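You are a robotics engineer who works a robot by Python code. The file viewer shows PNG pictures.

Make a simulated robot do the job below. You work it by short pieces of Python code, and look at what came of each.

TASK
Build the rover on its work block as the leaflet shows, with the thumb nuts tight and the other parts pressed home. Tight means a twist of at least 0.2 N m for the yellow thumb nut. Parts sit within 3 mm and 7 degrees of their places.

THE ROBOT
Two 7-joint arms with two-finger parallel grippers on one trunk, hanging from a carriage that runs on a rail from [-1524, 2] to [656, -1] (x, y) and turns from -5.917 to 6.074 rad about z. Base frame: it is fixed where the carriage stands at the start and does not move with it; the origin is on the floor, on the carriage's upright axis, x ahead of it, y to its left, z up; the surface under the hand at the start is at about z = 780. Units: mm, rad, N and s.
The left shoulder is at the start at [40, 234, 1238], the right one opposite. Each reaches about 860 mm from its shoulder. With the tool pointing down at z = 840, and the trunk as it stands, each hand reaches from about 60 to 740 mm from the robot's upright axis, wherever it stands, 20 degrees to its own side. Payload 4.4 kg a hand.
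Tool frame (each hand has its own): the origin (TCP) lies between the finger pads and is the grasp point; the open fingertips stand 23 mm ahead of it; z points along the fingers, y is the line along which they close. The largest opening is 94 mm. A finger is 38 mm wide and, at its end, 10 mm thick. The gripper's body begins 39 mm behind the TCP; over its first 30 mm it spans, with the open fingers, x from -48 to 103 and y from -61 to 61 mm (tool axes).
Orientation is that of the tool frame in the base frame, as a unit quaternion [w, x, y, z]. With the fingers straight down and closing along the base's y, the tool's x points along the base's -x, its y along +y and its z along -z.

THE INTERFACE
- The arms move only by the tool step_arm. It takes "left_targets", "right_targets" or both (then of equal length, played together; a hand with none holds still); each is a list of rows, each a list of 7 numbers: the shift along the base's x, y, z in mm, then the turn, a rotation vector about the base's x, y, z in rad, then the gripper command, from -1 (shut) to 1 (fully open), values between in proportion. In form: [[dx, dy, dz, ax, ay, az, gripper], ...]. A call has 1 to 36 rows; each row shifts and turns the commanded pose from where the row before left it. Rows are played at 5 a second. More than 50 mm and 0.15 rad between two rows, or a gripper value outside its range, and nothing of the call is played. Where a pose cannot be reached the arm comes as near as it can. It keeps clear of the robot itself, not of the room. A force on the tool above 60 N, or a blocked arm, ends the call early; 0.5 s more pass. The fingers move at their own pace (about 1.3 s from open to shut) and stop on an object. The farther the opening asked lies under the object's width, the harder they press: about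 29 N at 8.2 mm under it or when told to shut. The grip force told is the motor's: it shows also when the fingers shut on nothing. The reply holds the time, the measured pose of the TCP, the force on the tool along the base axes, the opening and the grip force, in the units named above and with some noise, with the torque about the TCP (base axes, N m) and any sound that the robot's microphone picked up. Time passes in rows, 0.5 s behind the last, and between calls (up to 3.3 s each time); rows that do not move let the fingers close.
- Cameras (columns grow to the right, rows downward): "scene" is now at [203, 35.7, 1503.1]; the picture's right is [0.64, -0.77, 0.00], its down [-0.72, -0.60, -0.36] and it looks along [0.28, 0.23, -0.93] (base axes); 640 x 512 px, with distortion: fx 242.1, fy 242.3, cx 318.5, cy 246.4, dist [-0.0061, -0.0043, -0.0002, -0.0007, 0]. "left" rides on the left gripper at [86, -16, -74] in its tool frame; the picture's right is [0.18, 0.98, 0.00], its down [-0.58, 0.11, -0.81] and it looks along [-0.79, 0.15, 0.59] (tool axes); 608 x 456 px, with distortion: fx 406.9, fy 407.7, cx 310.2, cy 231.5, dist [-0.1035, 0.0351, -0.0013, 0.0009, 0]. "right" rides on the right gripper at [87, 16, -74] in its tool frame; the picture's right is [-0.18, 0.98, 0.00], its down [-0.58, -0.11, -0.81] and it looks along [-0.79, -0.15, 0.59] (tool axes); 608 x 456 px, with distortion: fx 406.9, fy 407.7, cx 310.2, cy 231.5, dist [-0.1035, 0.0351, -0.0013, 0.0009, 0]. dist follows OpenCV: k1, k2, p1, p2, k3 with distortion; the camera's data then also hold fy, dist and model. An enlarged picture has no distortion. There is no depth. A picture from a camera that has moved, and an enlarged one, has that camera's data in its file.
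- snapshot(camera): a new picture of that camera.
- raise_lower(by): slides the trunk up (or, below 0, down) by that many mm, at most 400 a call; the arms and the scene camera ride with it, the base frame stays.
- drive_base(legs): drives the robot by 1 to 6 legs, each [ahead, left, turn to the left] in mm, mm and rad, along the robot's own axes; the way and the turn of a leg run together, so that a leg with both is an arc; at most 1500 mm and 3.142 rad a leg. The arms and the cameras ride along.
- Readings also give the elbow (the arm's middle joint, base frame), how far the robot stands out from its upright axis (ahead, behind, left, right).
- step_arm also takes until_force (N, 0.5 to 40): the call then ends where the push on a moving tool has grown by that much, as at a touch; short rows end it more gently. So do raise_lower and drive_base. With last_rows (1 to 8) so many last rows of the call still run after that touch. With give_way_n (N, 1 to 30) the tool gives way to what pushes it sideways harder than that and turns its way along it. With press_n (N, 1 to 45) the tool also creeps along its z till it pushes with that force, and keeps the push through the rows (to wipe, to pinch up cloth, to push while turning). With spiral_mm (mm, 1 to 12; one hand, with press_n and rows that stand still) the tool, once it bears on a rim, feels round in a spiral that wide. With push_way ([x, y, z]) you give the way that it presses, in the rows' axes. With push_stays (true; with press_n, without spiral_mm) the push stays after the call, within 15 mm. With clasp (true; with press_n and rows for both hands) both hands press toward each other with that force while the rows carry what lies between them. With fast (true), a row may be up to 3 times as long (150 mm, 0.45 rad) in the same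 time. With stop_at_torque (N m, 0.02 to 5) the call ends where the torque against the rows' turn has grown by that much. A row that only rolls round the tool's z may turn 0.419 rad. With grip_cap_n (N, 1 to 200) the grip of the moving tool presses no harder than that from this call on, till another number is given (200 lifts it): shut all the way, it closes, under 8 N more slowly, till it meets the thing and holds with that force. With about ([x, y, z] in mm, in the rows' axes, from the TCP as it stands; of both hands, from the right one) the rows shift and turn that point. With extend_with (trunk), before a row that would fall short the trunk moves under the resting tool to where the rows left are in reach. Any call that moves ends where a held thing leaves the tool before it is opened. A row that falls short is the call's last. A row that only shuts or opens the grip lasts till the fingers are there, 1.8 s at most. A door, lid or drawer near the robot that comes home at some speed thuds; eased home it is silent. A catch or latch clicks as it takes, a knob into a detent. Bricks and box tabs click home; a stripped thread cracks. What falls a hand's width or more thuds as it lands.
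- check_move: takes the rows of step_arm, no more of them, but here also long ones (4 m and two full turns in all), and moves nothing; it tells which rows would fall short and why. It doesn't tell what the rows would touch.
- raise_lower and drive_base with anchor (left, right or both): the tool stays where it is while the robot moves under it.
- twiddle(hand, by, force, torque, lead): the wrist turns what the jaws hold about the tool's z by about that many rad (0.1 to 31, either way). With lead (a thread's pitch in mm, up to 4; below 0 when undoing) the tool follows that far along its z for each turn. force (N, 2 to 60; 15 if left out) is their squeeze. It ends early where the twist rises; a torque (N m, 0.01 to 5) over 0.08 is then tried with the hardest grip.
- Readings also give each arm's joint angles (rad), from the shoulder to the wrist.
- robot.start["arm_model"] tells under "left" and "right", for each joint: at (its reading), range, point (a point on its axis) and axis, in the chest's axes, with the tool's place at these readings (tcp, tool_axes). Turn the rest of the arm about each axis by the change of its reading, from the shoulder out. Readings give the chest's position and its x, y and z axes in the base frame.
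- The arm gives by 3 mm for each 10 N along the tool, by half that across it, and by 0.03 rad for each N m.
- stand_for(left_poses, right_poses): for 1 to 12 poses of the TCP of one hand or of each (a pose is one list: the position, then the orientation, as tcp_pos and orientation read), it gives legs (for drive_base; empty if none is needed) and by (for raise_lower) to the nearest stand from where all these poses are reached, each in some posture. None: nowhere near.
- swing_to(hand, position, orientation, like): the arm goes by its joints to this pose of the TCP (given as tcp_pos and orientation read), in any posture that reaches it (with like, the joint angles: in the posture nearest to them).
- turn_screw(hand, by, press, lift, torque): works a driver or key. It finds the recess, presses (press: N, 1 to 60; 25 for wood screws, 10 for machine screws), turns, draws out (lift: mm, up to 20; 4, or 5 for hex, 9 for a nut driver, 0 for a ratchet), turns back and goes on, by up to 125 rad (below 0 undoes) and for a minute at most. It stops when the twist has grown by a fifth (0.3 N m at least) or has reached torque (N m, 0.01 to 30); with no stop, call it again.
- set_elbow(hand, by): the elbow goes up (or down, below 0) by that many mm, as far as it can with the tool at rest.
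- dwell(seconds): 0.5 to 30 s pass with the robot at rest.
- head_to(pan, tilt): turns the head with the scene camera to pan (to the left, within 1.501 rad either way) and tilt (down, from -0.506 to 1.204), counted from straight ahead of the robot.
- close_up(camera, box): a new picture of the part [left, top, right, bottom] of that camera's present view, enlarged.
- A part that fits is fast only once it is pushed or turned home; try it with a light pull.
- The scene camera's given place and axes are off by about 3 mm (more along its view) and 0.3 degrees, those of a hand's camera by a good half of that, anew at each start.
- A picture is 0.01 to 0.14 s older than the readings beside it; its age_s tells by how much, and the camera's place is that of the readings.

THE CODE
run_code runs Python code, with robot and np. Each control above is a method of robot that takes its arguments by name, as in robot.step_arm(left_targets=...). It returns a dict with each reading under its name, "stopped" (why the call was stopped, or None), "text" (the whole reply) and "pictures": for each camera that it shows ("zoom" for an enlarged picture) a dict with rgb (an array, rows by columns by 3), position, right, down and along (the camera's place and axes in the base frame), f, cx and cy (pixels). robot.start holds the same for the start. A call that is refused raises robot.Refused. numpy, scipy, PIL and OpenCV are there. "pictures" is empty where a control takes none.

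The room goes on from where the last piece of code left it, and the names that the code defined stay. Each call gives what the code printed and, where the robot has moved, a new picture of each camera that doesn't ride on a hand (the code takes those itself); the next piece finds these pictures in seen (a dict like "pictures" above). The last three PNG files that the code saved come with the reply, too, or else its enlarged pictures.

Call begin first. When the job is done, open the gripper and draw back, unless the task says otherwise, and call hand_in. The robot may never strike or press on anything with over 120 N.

Request:
begin()

```text
The code runs in /workdir/runs/start0.
time_s: 0.0
left_tcp_pos: [454.6, 363.2, 1141.7]
left_orientation: [-0.001, 0.0, 1.0, 0.0]
left_wrist_force: [-0.1, 0.6, -0.4]
left_moment: [0.01, 0.01, 0.02]
left_width: 94.2
left_grip_force: 0.1
left_joint angles: [1.087, 1.07, -0.754, 1.977, 1.504, -2.011, 0.798]
left_elbow: [226.2, 552.1, 1167.6]
right_tcp_pos: [581.8, -98.9, 1147.9]
right_orientation: [0.0, 0.0, 1.0, 0.0]
right_wrist_force: [-0.3, -1.3, -0.7]
right_moment: [0.0, -0.01, 0.01]
right_width: 93.9
right_grip_force: 0.1
right_joint angles: [1.363, 0.342, -1.026, 1.466, 1.302, -2.011, 1.009]
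right_elbow: [396.8, -335.0, 1177.5]
trunk travel left (down, up): [-375.0, 395.0]
robot x, y, heading: [0.7, 0.9, -0.004]
stands out: [635.0, 94.0, 635.0, 417.0]
chest position: [-0.3, 0.1, 1238.9]
chest axes: [[1.0, 0.0, 0.0], [0.0, 1.0, 0.0], [0.0, 0.0, 1.0]]
head pan, tilt: [0.693, 1.201]
at 0 s; pictures: scene
```

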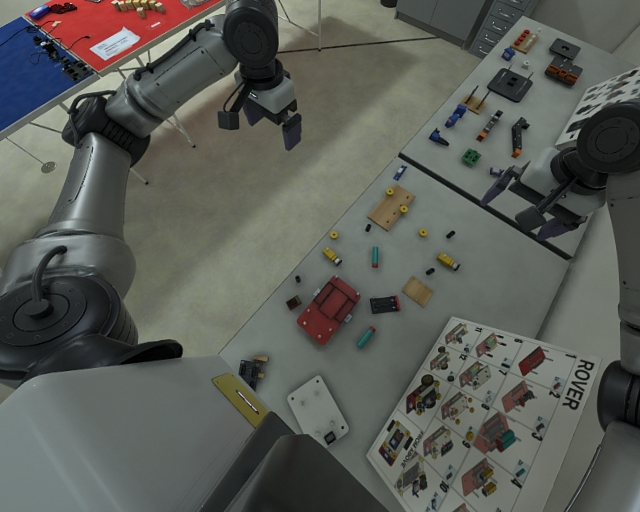

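```python
import numpy as np, cv2
from PIL import Image
print(robot.start.keys())
print(robot.start["arm_model"])
def save(p,name):
    Image.fromarray(np.asarray(p['rgb']).astype(np.uint8)).save(name)
r=robot.close_up(camera="scene",box=[360,310,610,512]); save(r['pictures']['zoom'],'a.png')
print(r['text'])
print({k:v for k,v in r['pictures']['zoom'].items() if k!='rgb'})
r=robot.close_up(camera="scene",box=[260,160,480,360]); save(r['pictures']['zoom'],'b.png')
r=robot.close_up(camera="scene",box=[410,10,600,190]); save(r['pictures']['zoom'],'c.png')
```

```text
dict_keys(['stopped', 'text', 'time_s', 'left_tcp_pos', 'left_orientation', 'left_wrist_force', 'left_moment', 'left_width', 'left_grip_force', 'left_joint angles', 'left_elbow', 'right_tcp_pos', 'right_orientation', 'right_wrist_force', 'right_moment', 'right_width', 'right_grip_force', 'right_joint angles', 'right_elbow', 'trunk travel left (down, up)', 'robot x, y, heading', 'stands out', 'chest position', 'chest axes', 'head pan, tilt', 'pictures', 'arm_model'])
{'left': {'at': [1.08769, 1.07076, -0.75346, 1.97659, 1.50482, -2.0101, 0.79796], 'range': [[-1.15192, 2.96706], [-0.40143, 2.56563], [-2.56563, 2.56563], [0.03491, 2.51327], [-2.86234, 2.86234], [-2.00713, 2.00713], [-3.00197, 3.00197]], 'point': [[40.0, 161.4, 0.0], [40.0, 234.3, 0.0], [87.7, 332.9, -25.0], [226.2, 552.7, -71.9], [315.0, 506.4, -29.5], [454.9, 363.0, 64.6], [454.9, 363.0, 9.6]], 'axis': [[0.0, -1.0, 0.0], [0.4645, 0.0, 0.8856], [-0.4246, -0.8775, 0.2227], [0.249, -0.3497, -0.9031], [-0.6321, 0.6478, -0.4252], [-0.7158, -0.6984, 0.0001], [0.0001, 0.0, 1.0]], 'slides': [False, False, False, False, False, False, False], 'tcp': [454.9, 363.0, -97.4], 'tool_axes': [[-1.0, -0.0002, 0.0001], [-0.0002, 1.0, 0.0], [-0.0001, 0.0, -1.0]]},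 'right': {'at': [1.36258, 0.34261, -1.02573, 1.46625, 1.30167, -2.00992, 1.00845], 'range': [[-1.15192, 2.96706], [-0.40143, 2.56563], [-2.56563, 2.56563], [0.03491, 2.51327], [-2.86234, 2.86234], [-2.00713, 2.00713], [-3.00197, 3.00197]], 'point': [[40.0, -161.4, 0.0], [40.0, -234.4, 0.0], [143.5, -272.1, -21.9], [397.2, -335.0, -58.9], [474.9, -268.3, -22.1], [581.6, -98.8, 72.0], [581.6, -98.8, 17.0]], 'axis': [[0.0, -1.0, 0.0], [-0.2067, 0.0, -0.9784], [0.9215, -0.336, -0.1947], [0.0063, -0.4884, 0.8726], [0.4823, 0.7659, 0.4252], [0.8461, -0.533, 0.0003], [0.0002, -0.0002, -1.0]], 'slides': [False, False, False, False, False, False, False], 'tcp': [581.7, -98.8, -90.0], 'tool_axes': [[-1.0, -0.0002, -0.0002], [-0.0002, 1.0, -0.0002], [0.0002, -0.0002, -1.0]]}}
2.34 times; it has an f, cx and cy of its own
{'position': array([ 203. ,   35.7, 1503.1]), 'right': array([ 0.6392, -0.769 ,  0.    ]), 'down': array([-0.717 , -0.596 , -0.3616]), 'along': array([ 0.2781,  0.2311, -0.9323]), 'f': 566.7, 'cx': -92.1, 'cy': -148.9, 'age_s': 0.039}
at 0 s; pictures: a.png, b.png, c.png
```

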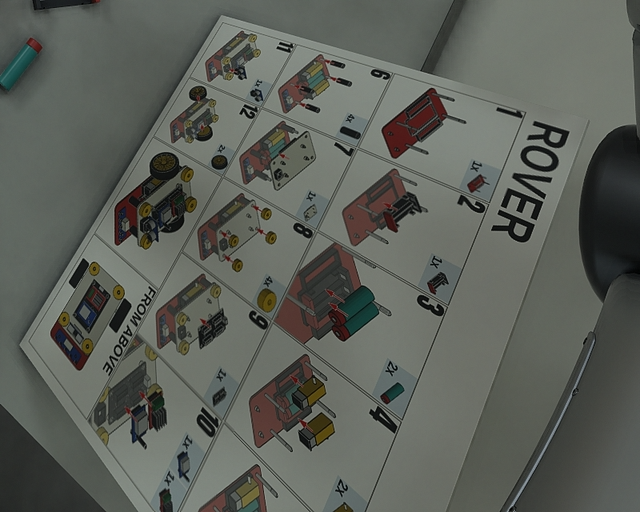

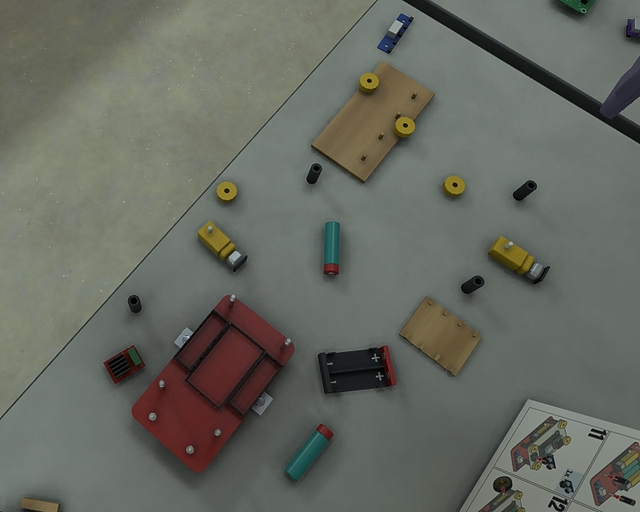

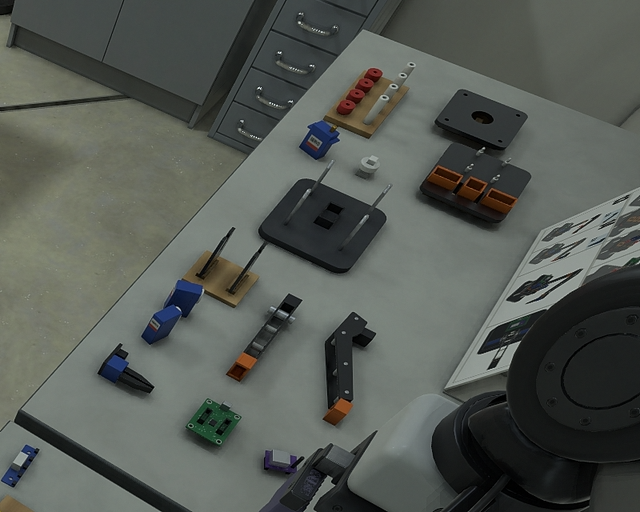

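```python
from scipy.spatial.transform import Rotation as Rot
np.set_printoptions(precision=3,suppress=True,linewidth=150)
S0=robot.start['pictures']['scene']
print({k:v for k,v in S0.items() if k!='rgb'})
def ray(p,u,v):
    f=p['f']; fy=p.get('fy',f)
    if p.get('dist') is not None:
        K=np.array([[f,0,p['cx']],[0,fy,p['cy']],[0,0,1.]])
        x,y=cv2.undistortPoints(np.array([[[u,v]]],float),K,np.array(p['dist'],float))[0,0]
    else:
        x=(u-p['cx'])/f; y=(v-p['cy'])/fy
    d=np.array(p['along'])+x*np.array(p['right'])+y*np.array(p['down'])
    return np.array(p['position'],float),d/np.linalg.norm(d)
def onz(p,u,v,z=780):
    o,d=ray(p,u,v); return o+d*(z-o[2])/d[2]
def proj(p,X):
    X=np.atleast_2d(np.array(X,float))-np.array(p['position'])
    c=np.stack([X@np.array(p['right']),X@np.array(p['down']),X@np.array(p['along'])],1)
    f=p['f']; fy=p.get('fy',f)
    K=np.array([[f,0,p['cx']],[0,fy,p['cy']],[0,0,1.]])
    d=np.array(p['dist'],float) if p.get('dist') is not None else np.zeros(5)
    return cv2.projectPoints(c,np.zeros(3),np.zeros(3),K,d)[0][:,0]
def tri(obs):
    A=np.zeros((3,3));b=np.zeros(3);rs=[]
    for p,u,v in obs:
        o,d=ray(p,u,v);M=np.eye(3)-np.outer(d,d);A+=M;b+=M@o;rs.append((o,M))
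    X=np.linalg.solve(A,b)
    return X,[round(float(np.linalg.norm(M@(X-o))),2) for o,M in rs]
for n,uv in dict(base=(329,310),deck=(318,410),bat=(384,304),edge1=(220,352),edge2=(400,155),edge3=(570,260),wood=(391,207),wood2=(417,291),sens=(254,372),leafBL=(367,456),leafBR=(452,317),knife=(240,398)).items():
    print(n,onz(S0,*uv))
r=robot.close_up(camera="scene",box=[200,330,370,470]); save(r['pictures']['zoom'],'a.png')
```

```text
{'position': array([ 203. ,   35.7, 1503.1]), 'right': array([ 0.639, -0.769,  0.   ]), 'down': array([-0.717, -0.596, -0.362]), 'along': array([ 0.278,  0.231, -0.932]), 'f': 242.1, 'cx': 318.5, 'cy': 246.4, 'fy': 242.3, 'dist': array([-0.006, -0.004, -0.   , -0.001,  0.   ]), 'model': 'radial', 'age_s': 0.039}
base [285.738  64.66  780.   ]
deck [ 74.566 -69.704 780.   ]
bat [402.261 -48.93  780.   ]
edge1 [  6.902 224.128 780.   ]
edge2 [898.162 214.566 780.   ]
edge3 [ 894.139 -429.788  780.   ]
wood [688.538 116.418 780.   ]
wood2 [ 497.237 -103.616  780.   ]
sens [ 31.896 117.39  780.   ]
leafBL [  76.693 -221.981  780.   ]
leafBR [ 497.187 -221.492  780.   ]
knife [-34.108 102.261 780.   ]
at 0 s; pictures: a.png
```

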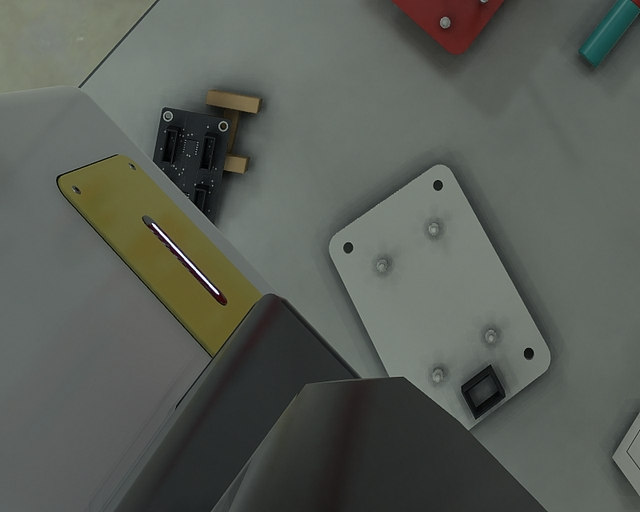

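```python
def snap(c):
    r=robot.snapshot(camera=c); return r['pictures'][c]
L=snap('left');R=snap('right')
Image.fromarray(np.hstack([L['rgb'],R['rgb']])).save('a.png')
r=robot.head_to(pan=-1.4,tilt=1.0); print(r['text']); P1=snap('scene'); save(P1,'b.png')
r=robot.head_to(pan=1.5,tilt=1.2); P2=snap('scene'); save(P2,'c.png')
r=robot.head_to(pan=0,tilt=1.2)
```

```text
time_s: 2.4
left_tcp_pos: [454.6, 363.2, 1141.7]
left_orientation: [-0.001, 0.0, 1.0, 0.0]
left_wrist_force: [0.4, 0.7, -0.1]
left_moment: [0.0, 0.0, 0.02]
left_width: 94.2
left_grip_force: 0.2
left_joint angles: [1.087, 1.07, -0.754, 1.977, 1.504, -2.011, 0.798]
left_elbow: [226.2, 552.1, 1167.6]
right_tcp_pos: [581.8, -98.9, 1147.9]
right_orientation: [0.0, 0.0, 1.0, 0.0]
right_wrist_force: [0.7, -0.4, -0.3]
right_moment: [-0.02, 0.0, -0.02]
right_width: 93.9
right_grip_force: 0.0
right_joint angles: [1.363, 0.342, -1.026, 1.466, 1.302, -2.011, 1.009]
right_elbow: [396.8, -335.0, 1177.5]
trunk travel left (down, up): [-375.0, 395.0]
robot x, y, heading: [0.7, 0.9, -0.004]
stands out: [635.0, 94.0, 635.0, 417.0]
chest position: [-0.3, 0.1, 1238.9]
chest axes: [[1.0, 0.0, 0.0], [0.0, 1.0, 0.0], [0.0, 0.0, 1.0]]
head pan, tilt: [-1.4, 1.0]
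at 7 s; pictures: scene, a.png, b.png, c.png
```

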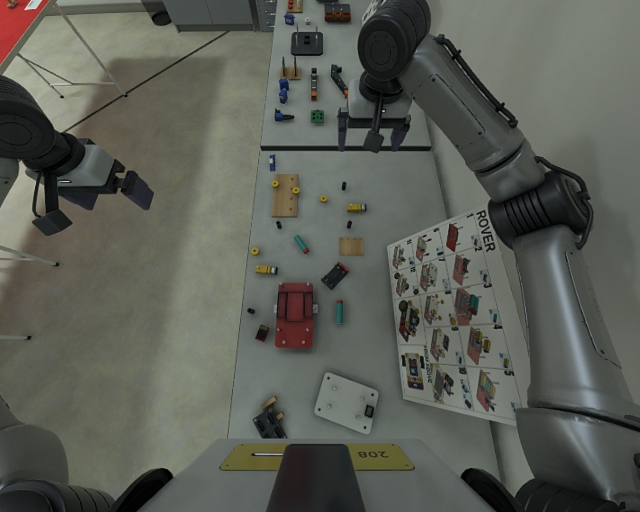

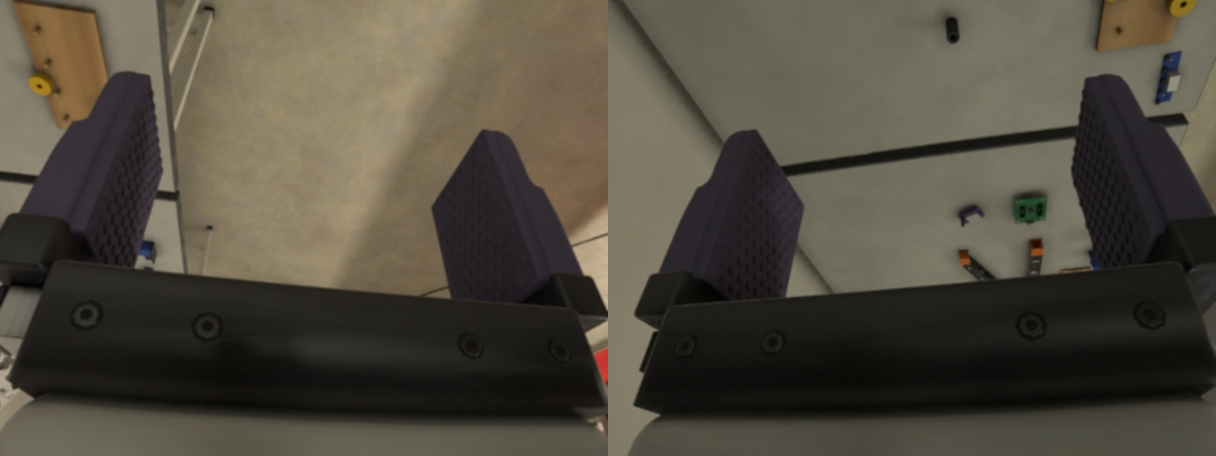

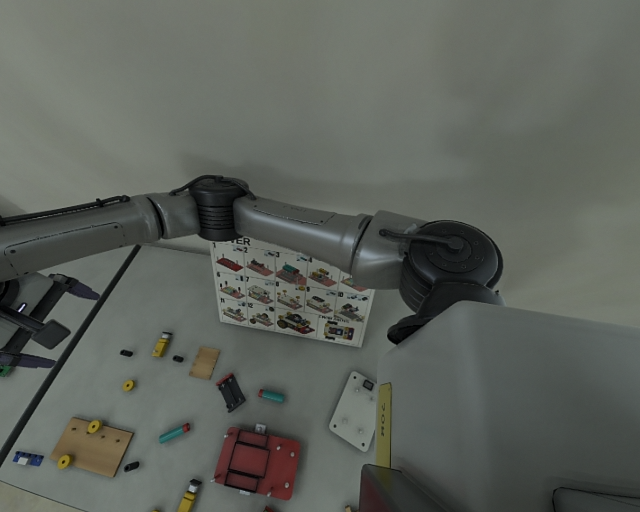

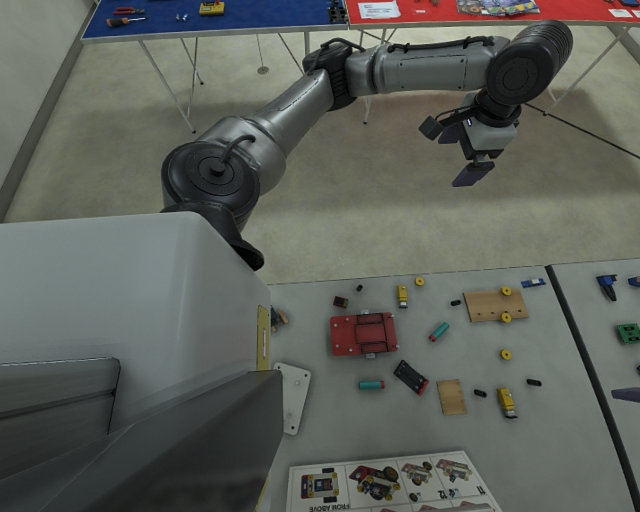

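```python
r=robot.drive_base(legs=[[-380,0,0]]); print(r['text'])
```

```text
time_s: 10.1
left_tcp_pos: [72.3, 365.1, 1140.9]
left_orientation: [0.0, -0.002, 1.0, 0.001]
left_wrist_force: [0.4, 0.3, 0.8]
left_moment: [0.01, -0.02, 0.04]
left_width: 94.2
left_grip_force: 0.0
left_joint angles: [1.087, 1.07, -0.754, 1.976, 1.504, -2.011, 0.798]
left_elbow: [-157.1, 554.3, 1166.3]
right_tcp_pos: [201.2, -96.1, 1147.8]
right_orientation: [0.0, -0.002, 1.0, 0.0]
right_wrist_force: [0.4, 0.4, 0.5]
right_moment: [-0.01, -0.01, 0.0]
right_width: 93.9
right_grip_force: 0.1
right_joint angles: [1.363, 0.342, -1.026, 1.466, 1.302, -2.011, 1.009]
right_elbow: [18.4, -335.7, 1177.5]
trunk travel left (down, up): [-375.0, 395.0]
robot x, y, heading: [-384.1, 0.8, 0.002]
stands out: [635.0, 94.0, 635.0, 417.0]
chest position: [-379.5, 0.5, 1238.2]
chest axes: [[1.0, 0.0038, -0.0002], [-0.0038, 1.0, 0.0], [0.0002, 0.0, 1.0]]
head pan, tilt: [0.0, 1.201]
at 10 s; pictures: scene
```

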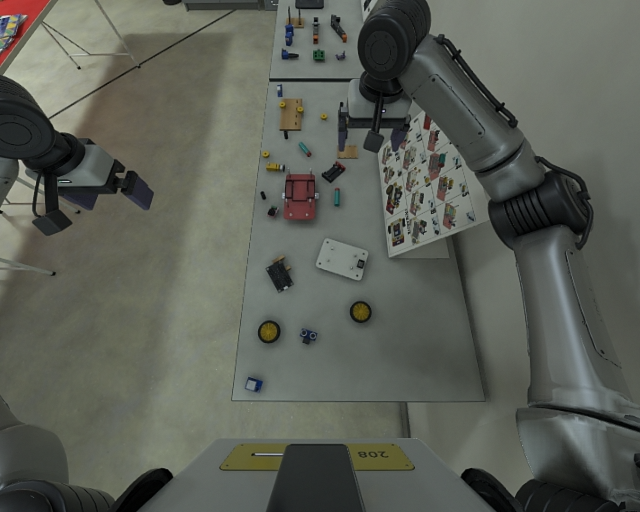

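```python
P3=snap('scene')
def zoom(cam,box,name=None):
    p=robot.close_up(camera=cam,box=[float(b) for b in box])['pictures']['zoom']
    if name: save(p,name)
    return p
za=zoom('scene',[230,290,380,410],'a.png')
zb=zoom('scene',[245,205,385,317],'b.png')
for n,uv in dict(c1=(232,401),c2=(484,401),w1=(269,331),w2=(360,312),us=(308,336),blue=(254,385),board=(279,275)).items(): print(n,onz(P3,*uv))
P4=seen['scene']
print(tri([(S0,601,357),(P1,214,228)]))
print(tri([(S0,367,456),(P3,389,257)]))
```

```text
c1 [-312.097  223.266  780.   ]
c2 [-311.926 -428.17   780.   ]
w1 [-140.877  140.93   780.   ]
w2 [ -87.96 -119.08  780.  ]
us [-153.742   30.557  780.   ]
blue [-275.358  170.087  780.   ]
board [ 21.356 122.792 780.   ]
(array([ 532.067, -420.431,  980.229]), [5.66, 5.66])
(array([  78.049, -218.579,  787.88 ]), [0.56, 0.56])
at 10 s; pictures: a.png, b.png
```

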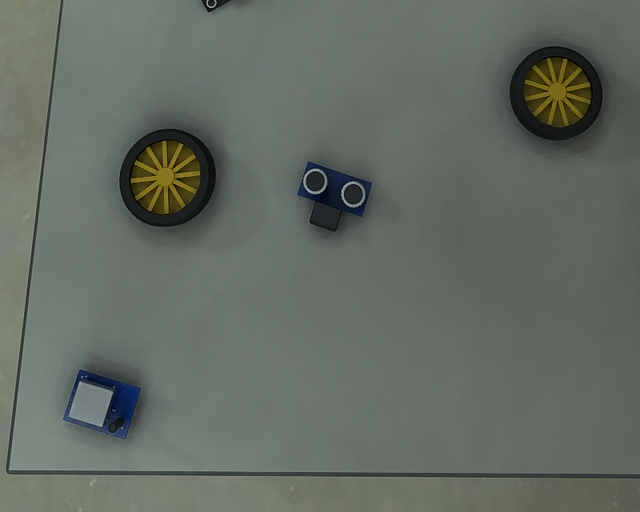

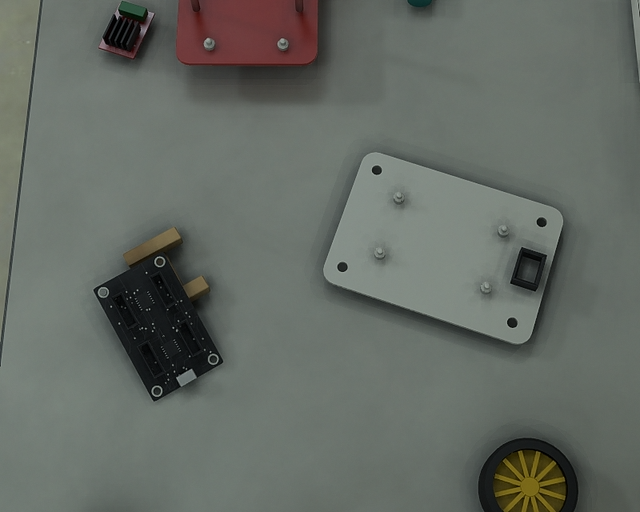

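```python
G={'left':1.0,'right':1.0}
ST={}
def upd(r):
    if 'left_tcp_pos' in r: ST.update({k:v for k,v in r.items() if k not in('pictures',)})
    return r
r=robot.snapshot(camera='right'); print(r.keys())
upd(robot.dwell(seconds=0.5))
def q2R(q): return Rot.from_quat([q[1],q[2],q[3],q[0]]).as_matrix()
def R2q(R):
    q=Rot.from_matrix(R).as_quat(); return [float(q[3]),float(q[0]),float(q[1]),float(q[2])]
def pose(h): return np.array(ST[h+'_tcp_pos'],float),q2R(ST[h+'_orientation'])
R0=np.diag([-1.,1,-1])
def Rz(d): return Rot.from_euler('z',d,degrees=True).as_matrix()
def Rx(d): return Rot.from_euler('x',d,degrees=True).as_matrix()
def Ry(d): return Rot.from_euler('y',d,degrees=True).as_matrix()
def down(yaw,tilt=0): return Rz(yaw)@Ry(tilt)@R0
def g_of(w): return float(np.clip(w/94*2-1,-1,1))
def mkrows(p0,Ra,p1,Rb,g,step=35,astep=0.13,nmin=1):
    d=np.array(p1,float)-p0; rv=Rot.from_matrix(Rb@Ra.T).as_rotvec()
    n=max(nmin,int(np.ceil(np.linalg.norm(d)/step)),int(np.ceil(np.linalg.norm(rv)/astep)))
    return [[*map(float,d/n),*map(float,rv/n),float(g)] for _ in range(n)]
def brief(h):
    p,R=pose(h)
    yaw=np.degrees(np.arctan2(-R[0,1],R[1,1]))
    print(h,'p',np.round(p,1),'yaw %.1f'%yaw,'z',np.round(R[:,2],3),'F',ST[h+'_wrist_force'],'M',ST[h+'_moment'],'w',ST[h+'_width'],'gf',ST[h+'_grip_force'],'elb',ST[h+'_elbow'],'stop:',ST.get('stopped'))
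def extra(r):
    ks=('time_s','left_','right_','trunk travel','robot x','stands out','chest ','head pan')
    for l in r['text'].split('\n'):
        if l and not l.startswith(ks): print('  >>',l)
def play(h,rows,**kw):
    r=None
    for i in range(0,len(rows),36):
        r=upd(robot.step_arm(**{h+'_targets':rows[i:i+36]},**kw)); extra(r)
        if r['stopped']: break
    G[h]=rows[-1][6]
    return r
def move(h,p=None,R=None,g=None,step=35,astep=0.13,v=True,**kw):
    p0,Ra=pose(h)
    p=p0 if p is None else np.array(p,float); R=Ra if R is None else R
    g=G[h] if g is None else g
    r=play(h,mkrows(p0,Ra,p,R,g,step,astep),**kw)
    if v: brief(h)
    return r
def chk(h,p,R):
    p0,Ra=pose(h)
    rows=mkrows(p0,Ra,p,R,G[h],4000,12)
    r=robot.check_move(**{h+'_targets':rows}); print(r['text']); return r
chk('right',[270,-70,1150],down(-90))
```

```text
dict_keys(['stopped', 'text', 'taken', 'pictures'])
every row is in reach
at 11 s; pictures: scene
```

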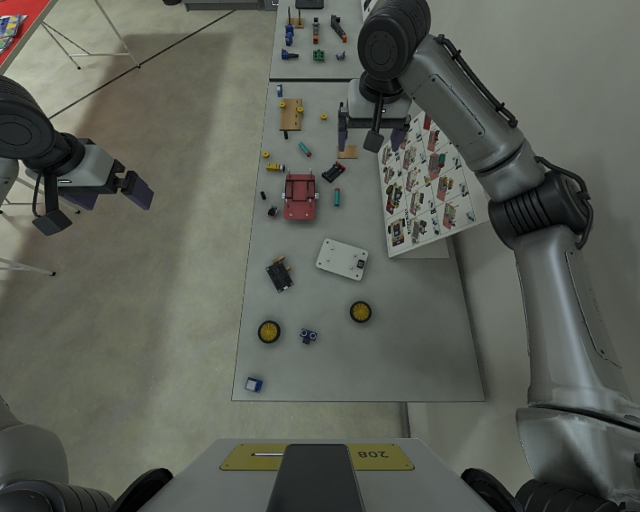

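```python
move('right',[270,-70,1150],down(-90))
print(ST['right_joint angles'],ST['stands out'])
R=snap('right'); Image.fromarray(R['rgb'][::-1,::-1]).save('a.png')
print({k:v for k,v in R.items() if k!='rgb'})
```

```text
>> right joints allow a turn about the tool's z of: [0.524, -5.411]
right p [ 270.9  -70.7 1150.8] yaw -90.3 z [-0.003  0.    -1.   ] F [-0.3, 0.3, 0.5] M [0.0, 0.01, 0.0] w 93.9 gf 0.0 elb [31.8, -284.1, 1248.1] stop: None
[1.567, 0.22, -1.319, 1.058, 1.445, -1.789, 2.403] [712.0, 94.0, 635.0, 366.0]
{'position': array([ 286.7,   16.6, 1224.8]), 'right': array([ 0.982, -0.191, -0.002]), 'down': array([-0.111, -0.58 ,  0.807]), 'along': array([-0.155, -0.792, -0.59 ]), 'f': 406.9, 'cx': 310.2, 'cy': 231.5, 'fy': 407.7, 'dist': array([-0.103,  0.035, -0.001,  0.001,  0.   ]), 'model': 'radial', 'age_s': 0.027}
at 14 s; pictures: scene, a.png
```

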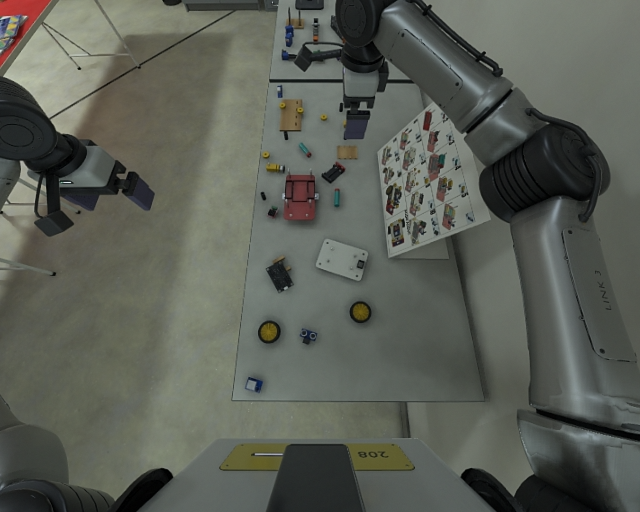

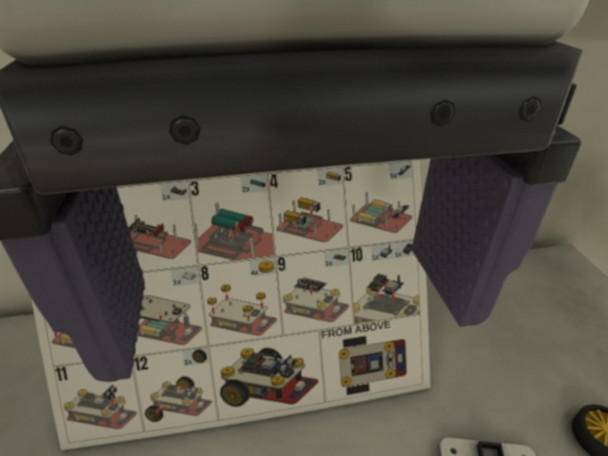

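```python
def zf(cam,box,name):
    # box in the 180-degree rotated picture
    l,t,r_,b=box
    p=zoom(cam,[608-r_,456-b,608-l,456-t])
    Image.fromarray(np.ascontiguousarray(p['rgb'][::-1,::-1])).save(name); return p
p=zf('right',[185,165,305,265],'a.png'); print(p['rgb'].shape,p['f'])
p=zf('right',[205,325,325,420],'b.png')
p=zf('right',[315,315,435,405],'c.png')
```

```text
(454, 608, 3) 1835.8
at 14 s; pictures: a.png, b.png, c.png
```

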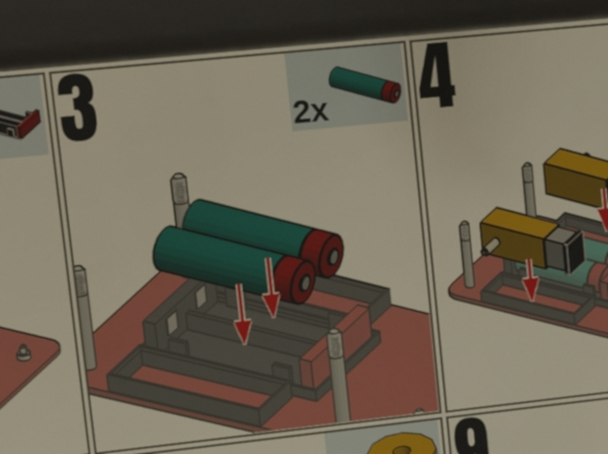

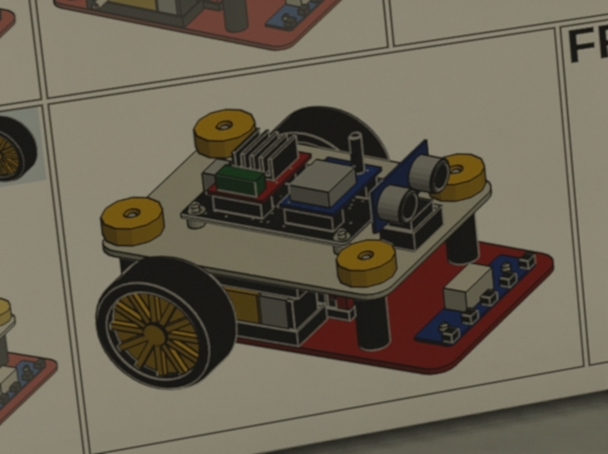

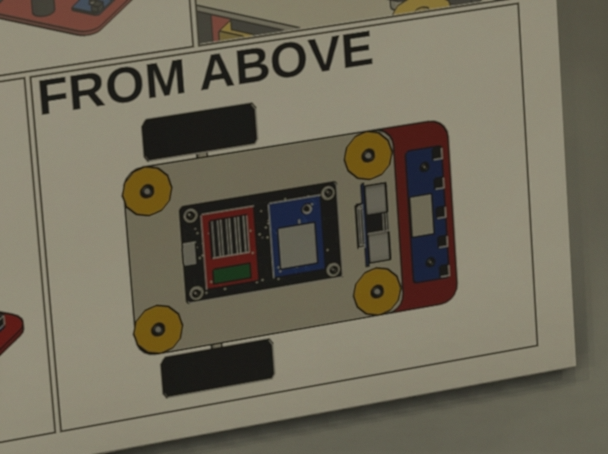

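```python
LO=np.array([497,-429,998.]); LU=np.array([-1.,0,0]); LV=np.array([0,1,-1.])/np.sqrt(2)
def warp(p,O,U,V,w,h,s):
    uu,vv=np.meshgrid(np.arange(int(w*s))/s,np.arange(int(h*s))/s)
    X=O+uu[...,None]*U+vv[...,None]*V-np.array(p['position'])
    zc=X@np.array(p['along']); x=X@np.array(p['right'])/zc; y=X@np.array(p['down'])/zc
    if p.get('dist') is not None:
        k1,k2,p1,p2,k3=p['dist']; r2=x*x+y*y; k=1+k1*r2+k2*r2*r2
        x,y=x*k+2*p1*x*y+p2*(r2+2*x*x),y*k+p1*(r2+2*y*y)+2*p2*x*y
    mx=(x*p['f']+p['cx']).astype(np.float32); my=(y*p.get('fy',p['f'])+p['cy']).astype(np.float32)
    return cv2.remap(np.ascontiguousarray(p['rgb']),mx,my,cv2.INTER_CUBIC)
def zoom_pts(cam,P,pts,pad=2):
    uv=proj(P,pts); H,W=P['rgb'].shape[:2]
    l,t=uv.min(0)-pad; r_,b=uv.max(0)+pad
    box=[max(0,l),max(0,t),min(W,r_),min(H,b)]
    return zoom(cam,box)
def bright(im,q=99.5):
    im=im.astype(float); return np.clip(im*250/np.percentile(im,q),0,255).astype(np.uint8)
def panel(cam,P,u0,v0,w,h,s=7):
    O=LO+u0*LU+v0*LV
    z=zoom_pts(cam,P,[O,O+w*LU,O+h*LV,O+w*LU+h*LV])
    return bright(warp(z,O,LU,LV,w,h,s))
Image.fromarray(bright(warp(R,LO-10*LU-10*LV,LU,LV,440,320,2.5))).save('a.png')
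```

```text
at 14 s; pictures: a.png
```

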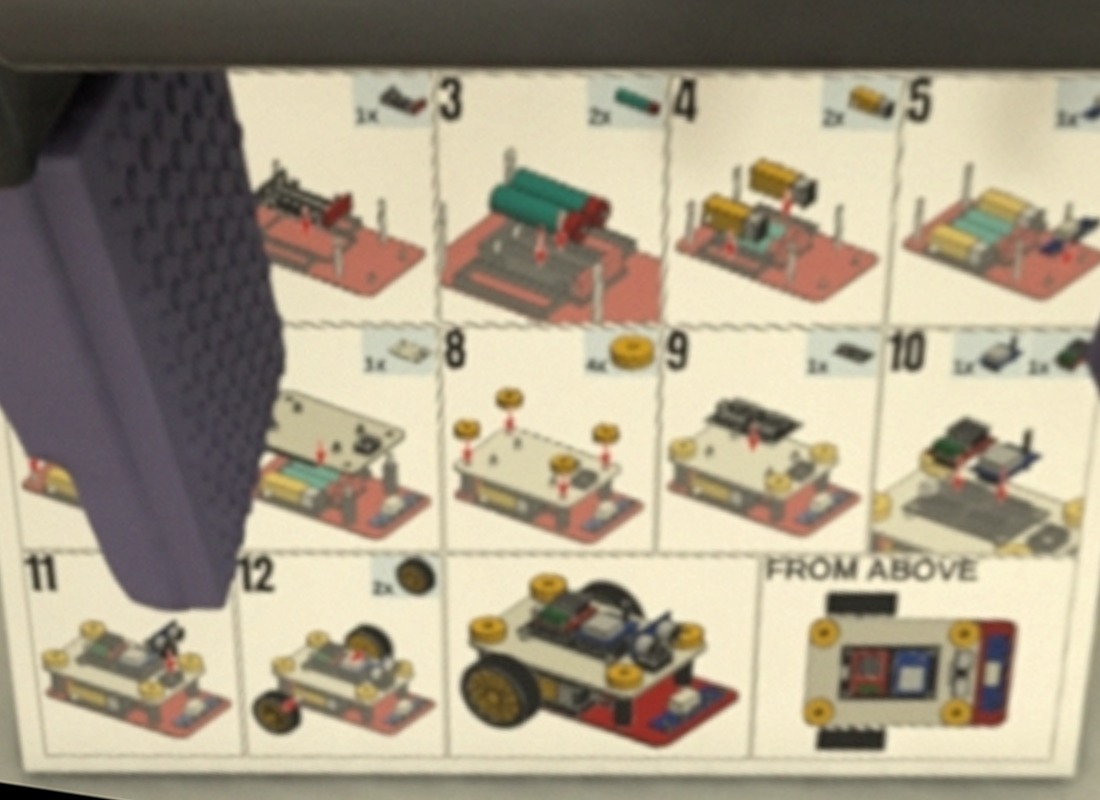

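```python
r=upd(robot.drive_base(legs=[[170,0,0]])); extra(r)
move('right',[410,-100,1110],Rx(-12)@down(-90))
R=snap('right')
Image.fromarray(bright(warp(R,LO-20*LU-10*LV,LU,LV,460,320,2.0))).save('a.png')
```

```text
>> right joints allow a turn about the tool's z of: [0.524, -5.411]
right p [ 409.4 -100.1 1109.9] yaw -90.1 z [-0.    -0.205 -0.979] F [0.2, 0.3, 0.0] M [0.01, 0.01, 0.02] w 93.9 gf 0.1 elb [199.5, -314.4, 1240.3] stop: None
at 17 s; pictures: scene, a.png
```

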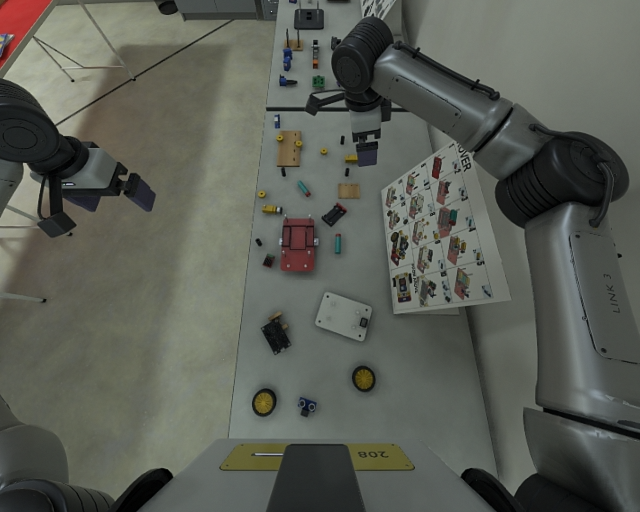

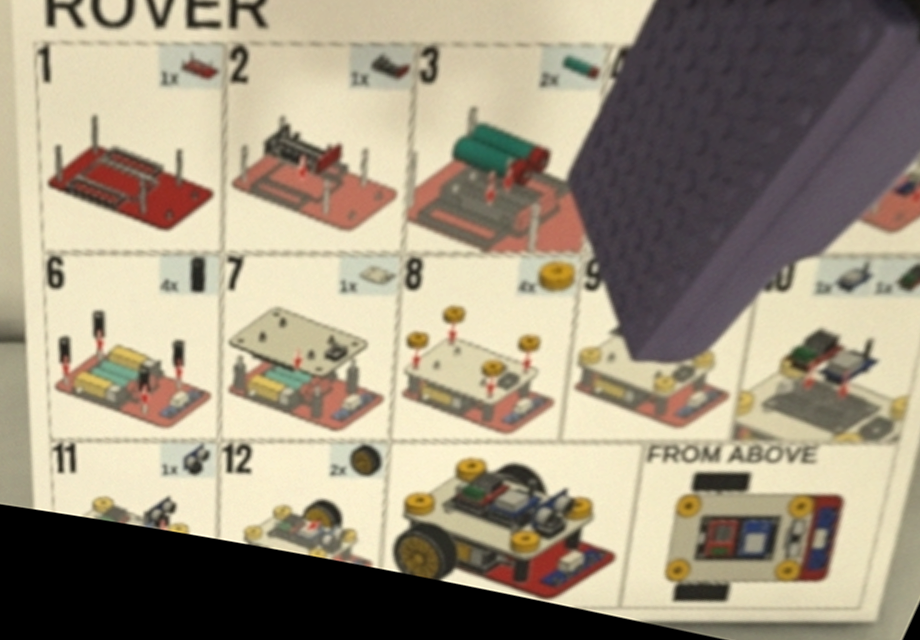

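```python
a=np.radians(55); LV=np.array([0,np.cos(a),-np.sin(a)]); LO=np.array([497,-219,788.])-297*LV
def pn(i,P=None,w=90,s=6.5):
    r_,c=divmod(i-1,5)
    return panel('right',R if P is None else P,4+c*80.8,33+r_*84.5,w,92,s)
Image.fromarray(np.hstack([pn(1),pn(2)])).save('a.png')
Image.fromarray(np.hstack([pn(3),pn(6)])).save('b.png')
Image.fromarray(np.hstack([pn(7),pn(8)])).save('c.png')
```

```text
at 17 s; pictures: a.png, b.png, c.png
```

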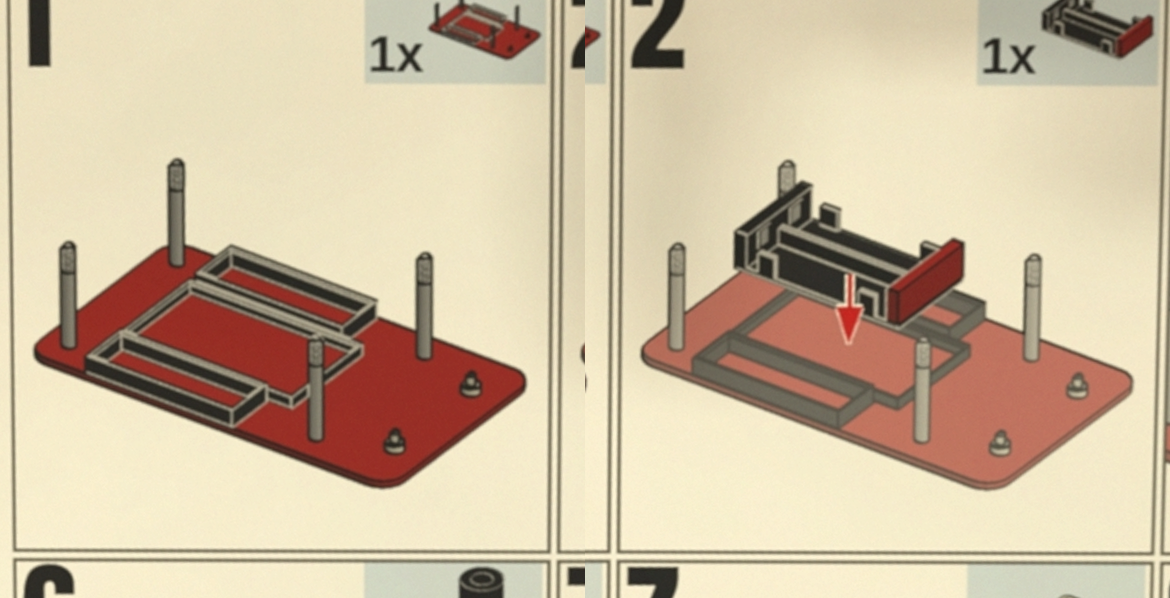

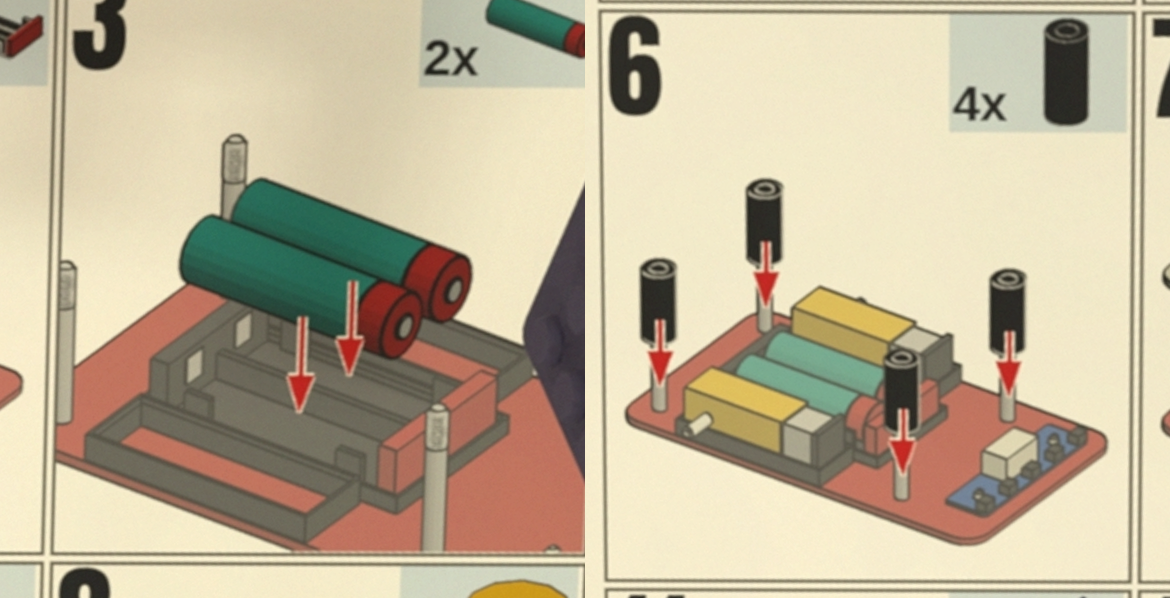

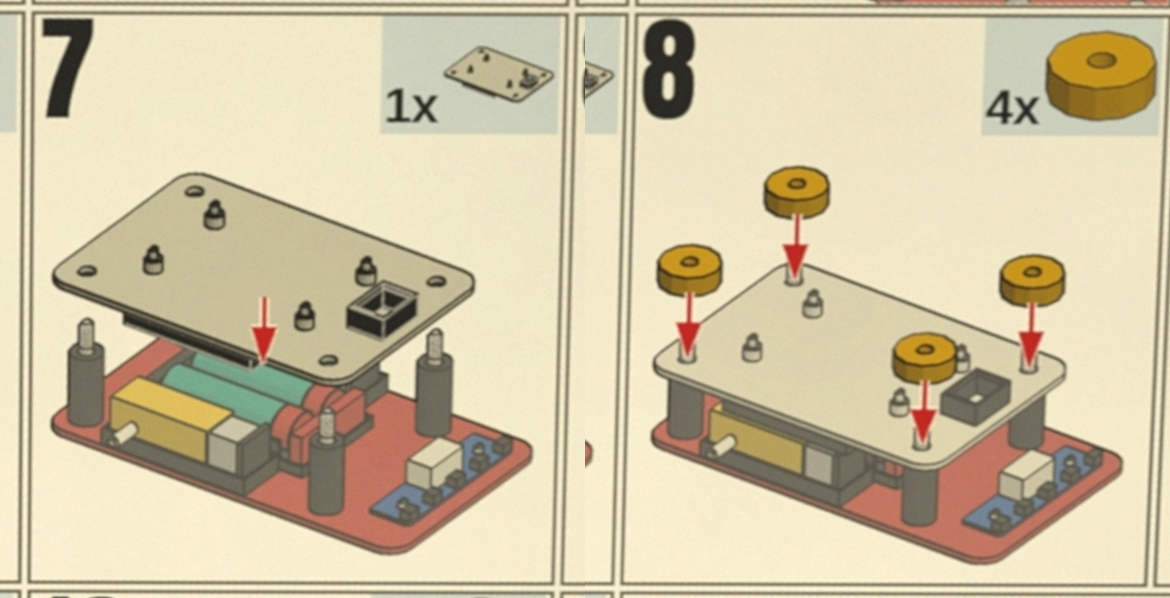

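```python
move('right',[190,-100,1110],Rx(-12)@down(-90))
R=snap('right')
Image.fromarray(np.hstack([pn(4),pn(5)])).save('a.png')
Image.fromarray(np.hstack([pn(9),pn(10)])).save('b.png')
Image.fromarray(bright(warp(R,LO-20*LU-10*LV,LU,LV,460,320,2.0))).save('c.png')
```

```text
>> right joints allow a turn about the tool's z of: [0.175, -6.109]
right p [ 190.6  -99.1 1110.5] yaw -89.7 z [ 0.002 -0.207 -0.978] F [-0.5, 0.6, -0.2] M [0.04, -0.01, -0.02] w 93.9 gf 0.1 elb [123.0, -326.0, 1451.1] stop: None
at 19 s; pictures: scene, a.png, b.png, c.png
```

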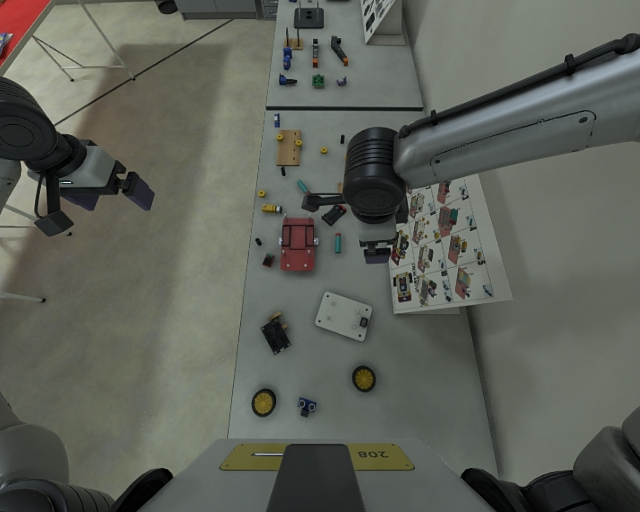

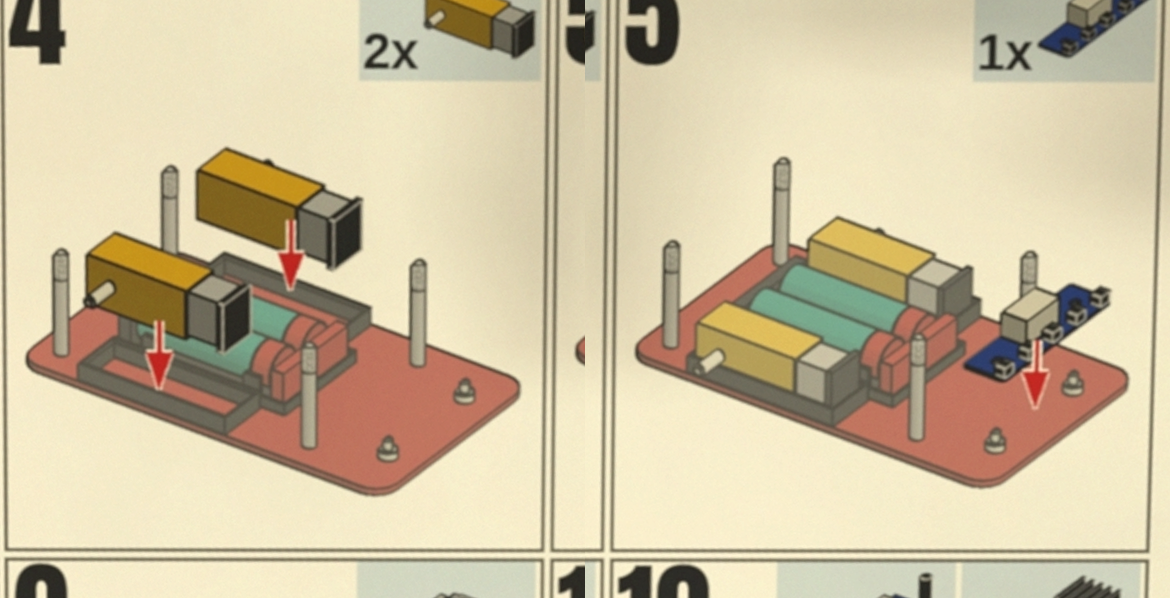

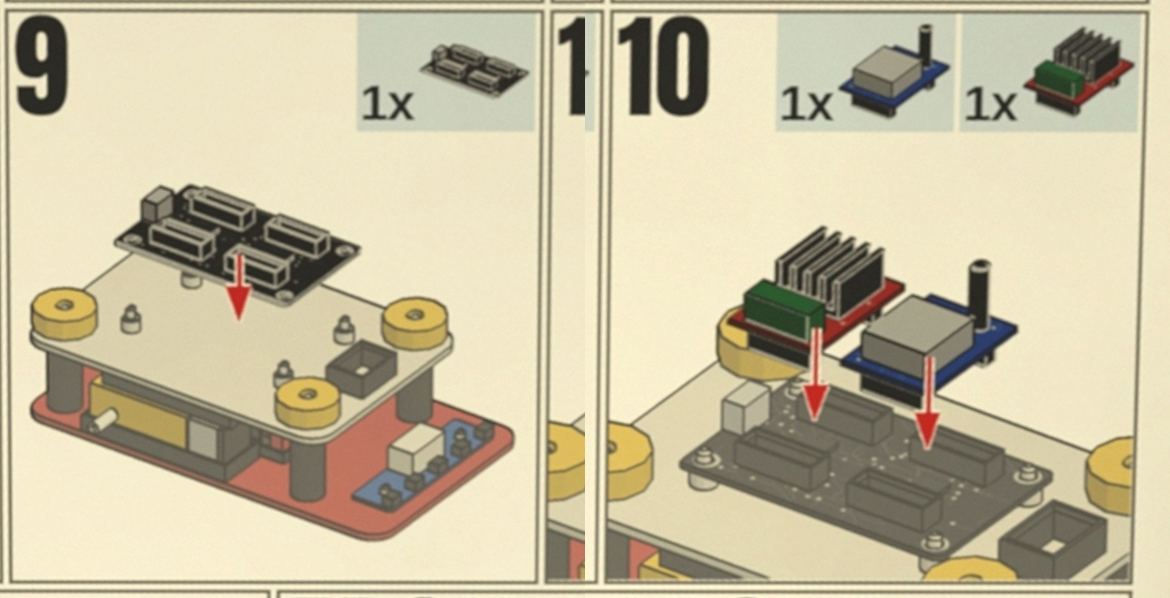

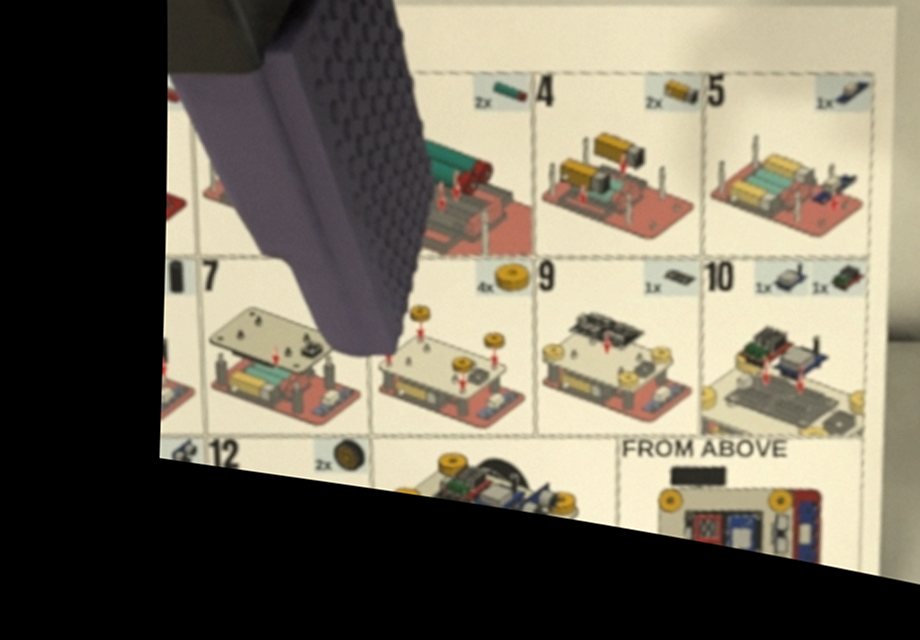

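```python
move('right',[200,-90,1000],down(-90))
R=snap('right')
Image.fromarray(panel('right',R,285,203,125,90,9)).save('a.png')
Image.fromarray(panel('right',R,166,203,125,90,9)).save('b.png')
move('right',[400,-90,1000],down(-90))
R=snap('right')
Image.fromarray(np.hstack([pn(11),pn(12)])).save('c.png')
```

```text
>> right joints allow a turn about the tool's z of: [0.0, -6.109]
right p [ 201.4  -90.3 1000.9] yaw -89.8 z [-0.016 -0.004 -1.   ] F [-0.6, -0.5, 0.3] M [0.02, 0.02, -0.02] w 93.9 gf 0.1 elb [153.4, -272.9, 1427.1] stop: None
  >> right joints allow a turn about the tool's z of: [0.698, -5.411]
right p [398.3 -90.9 997.8] yaw -90.3 z [ 0.013  0.001 -1.   ] F [0.1, 0.4, -0.3] M [-0.01, 0.0, 0.0] w 93.9 gf 0.0 elb [195.0, -306.2, 1300.3] stop: None
at 22 s; pictures: scene, a.png, b.png, c.png
```

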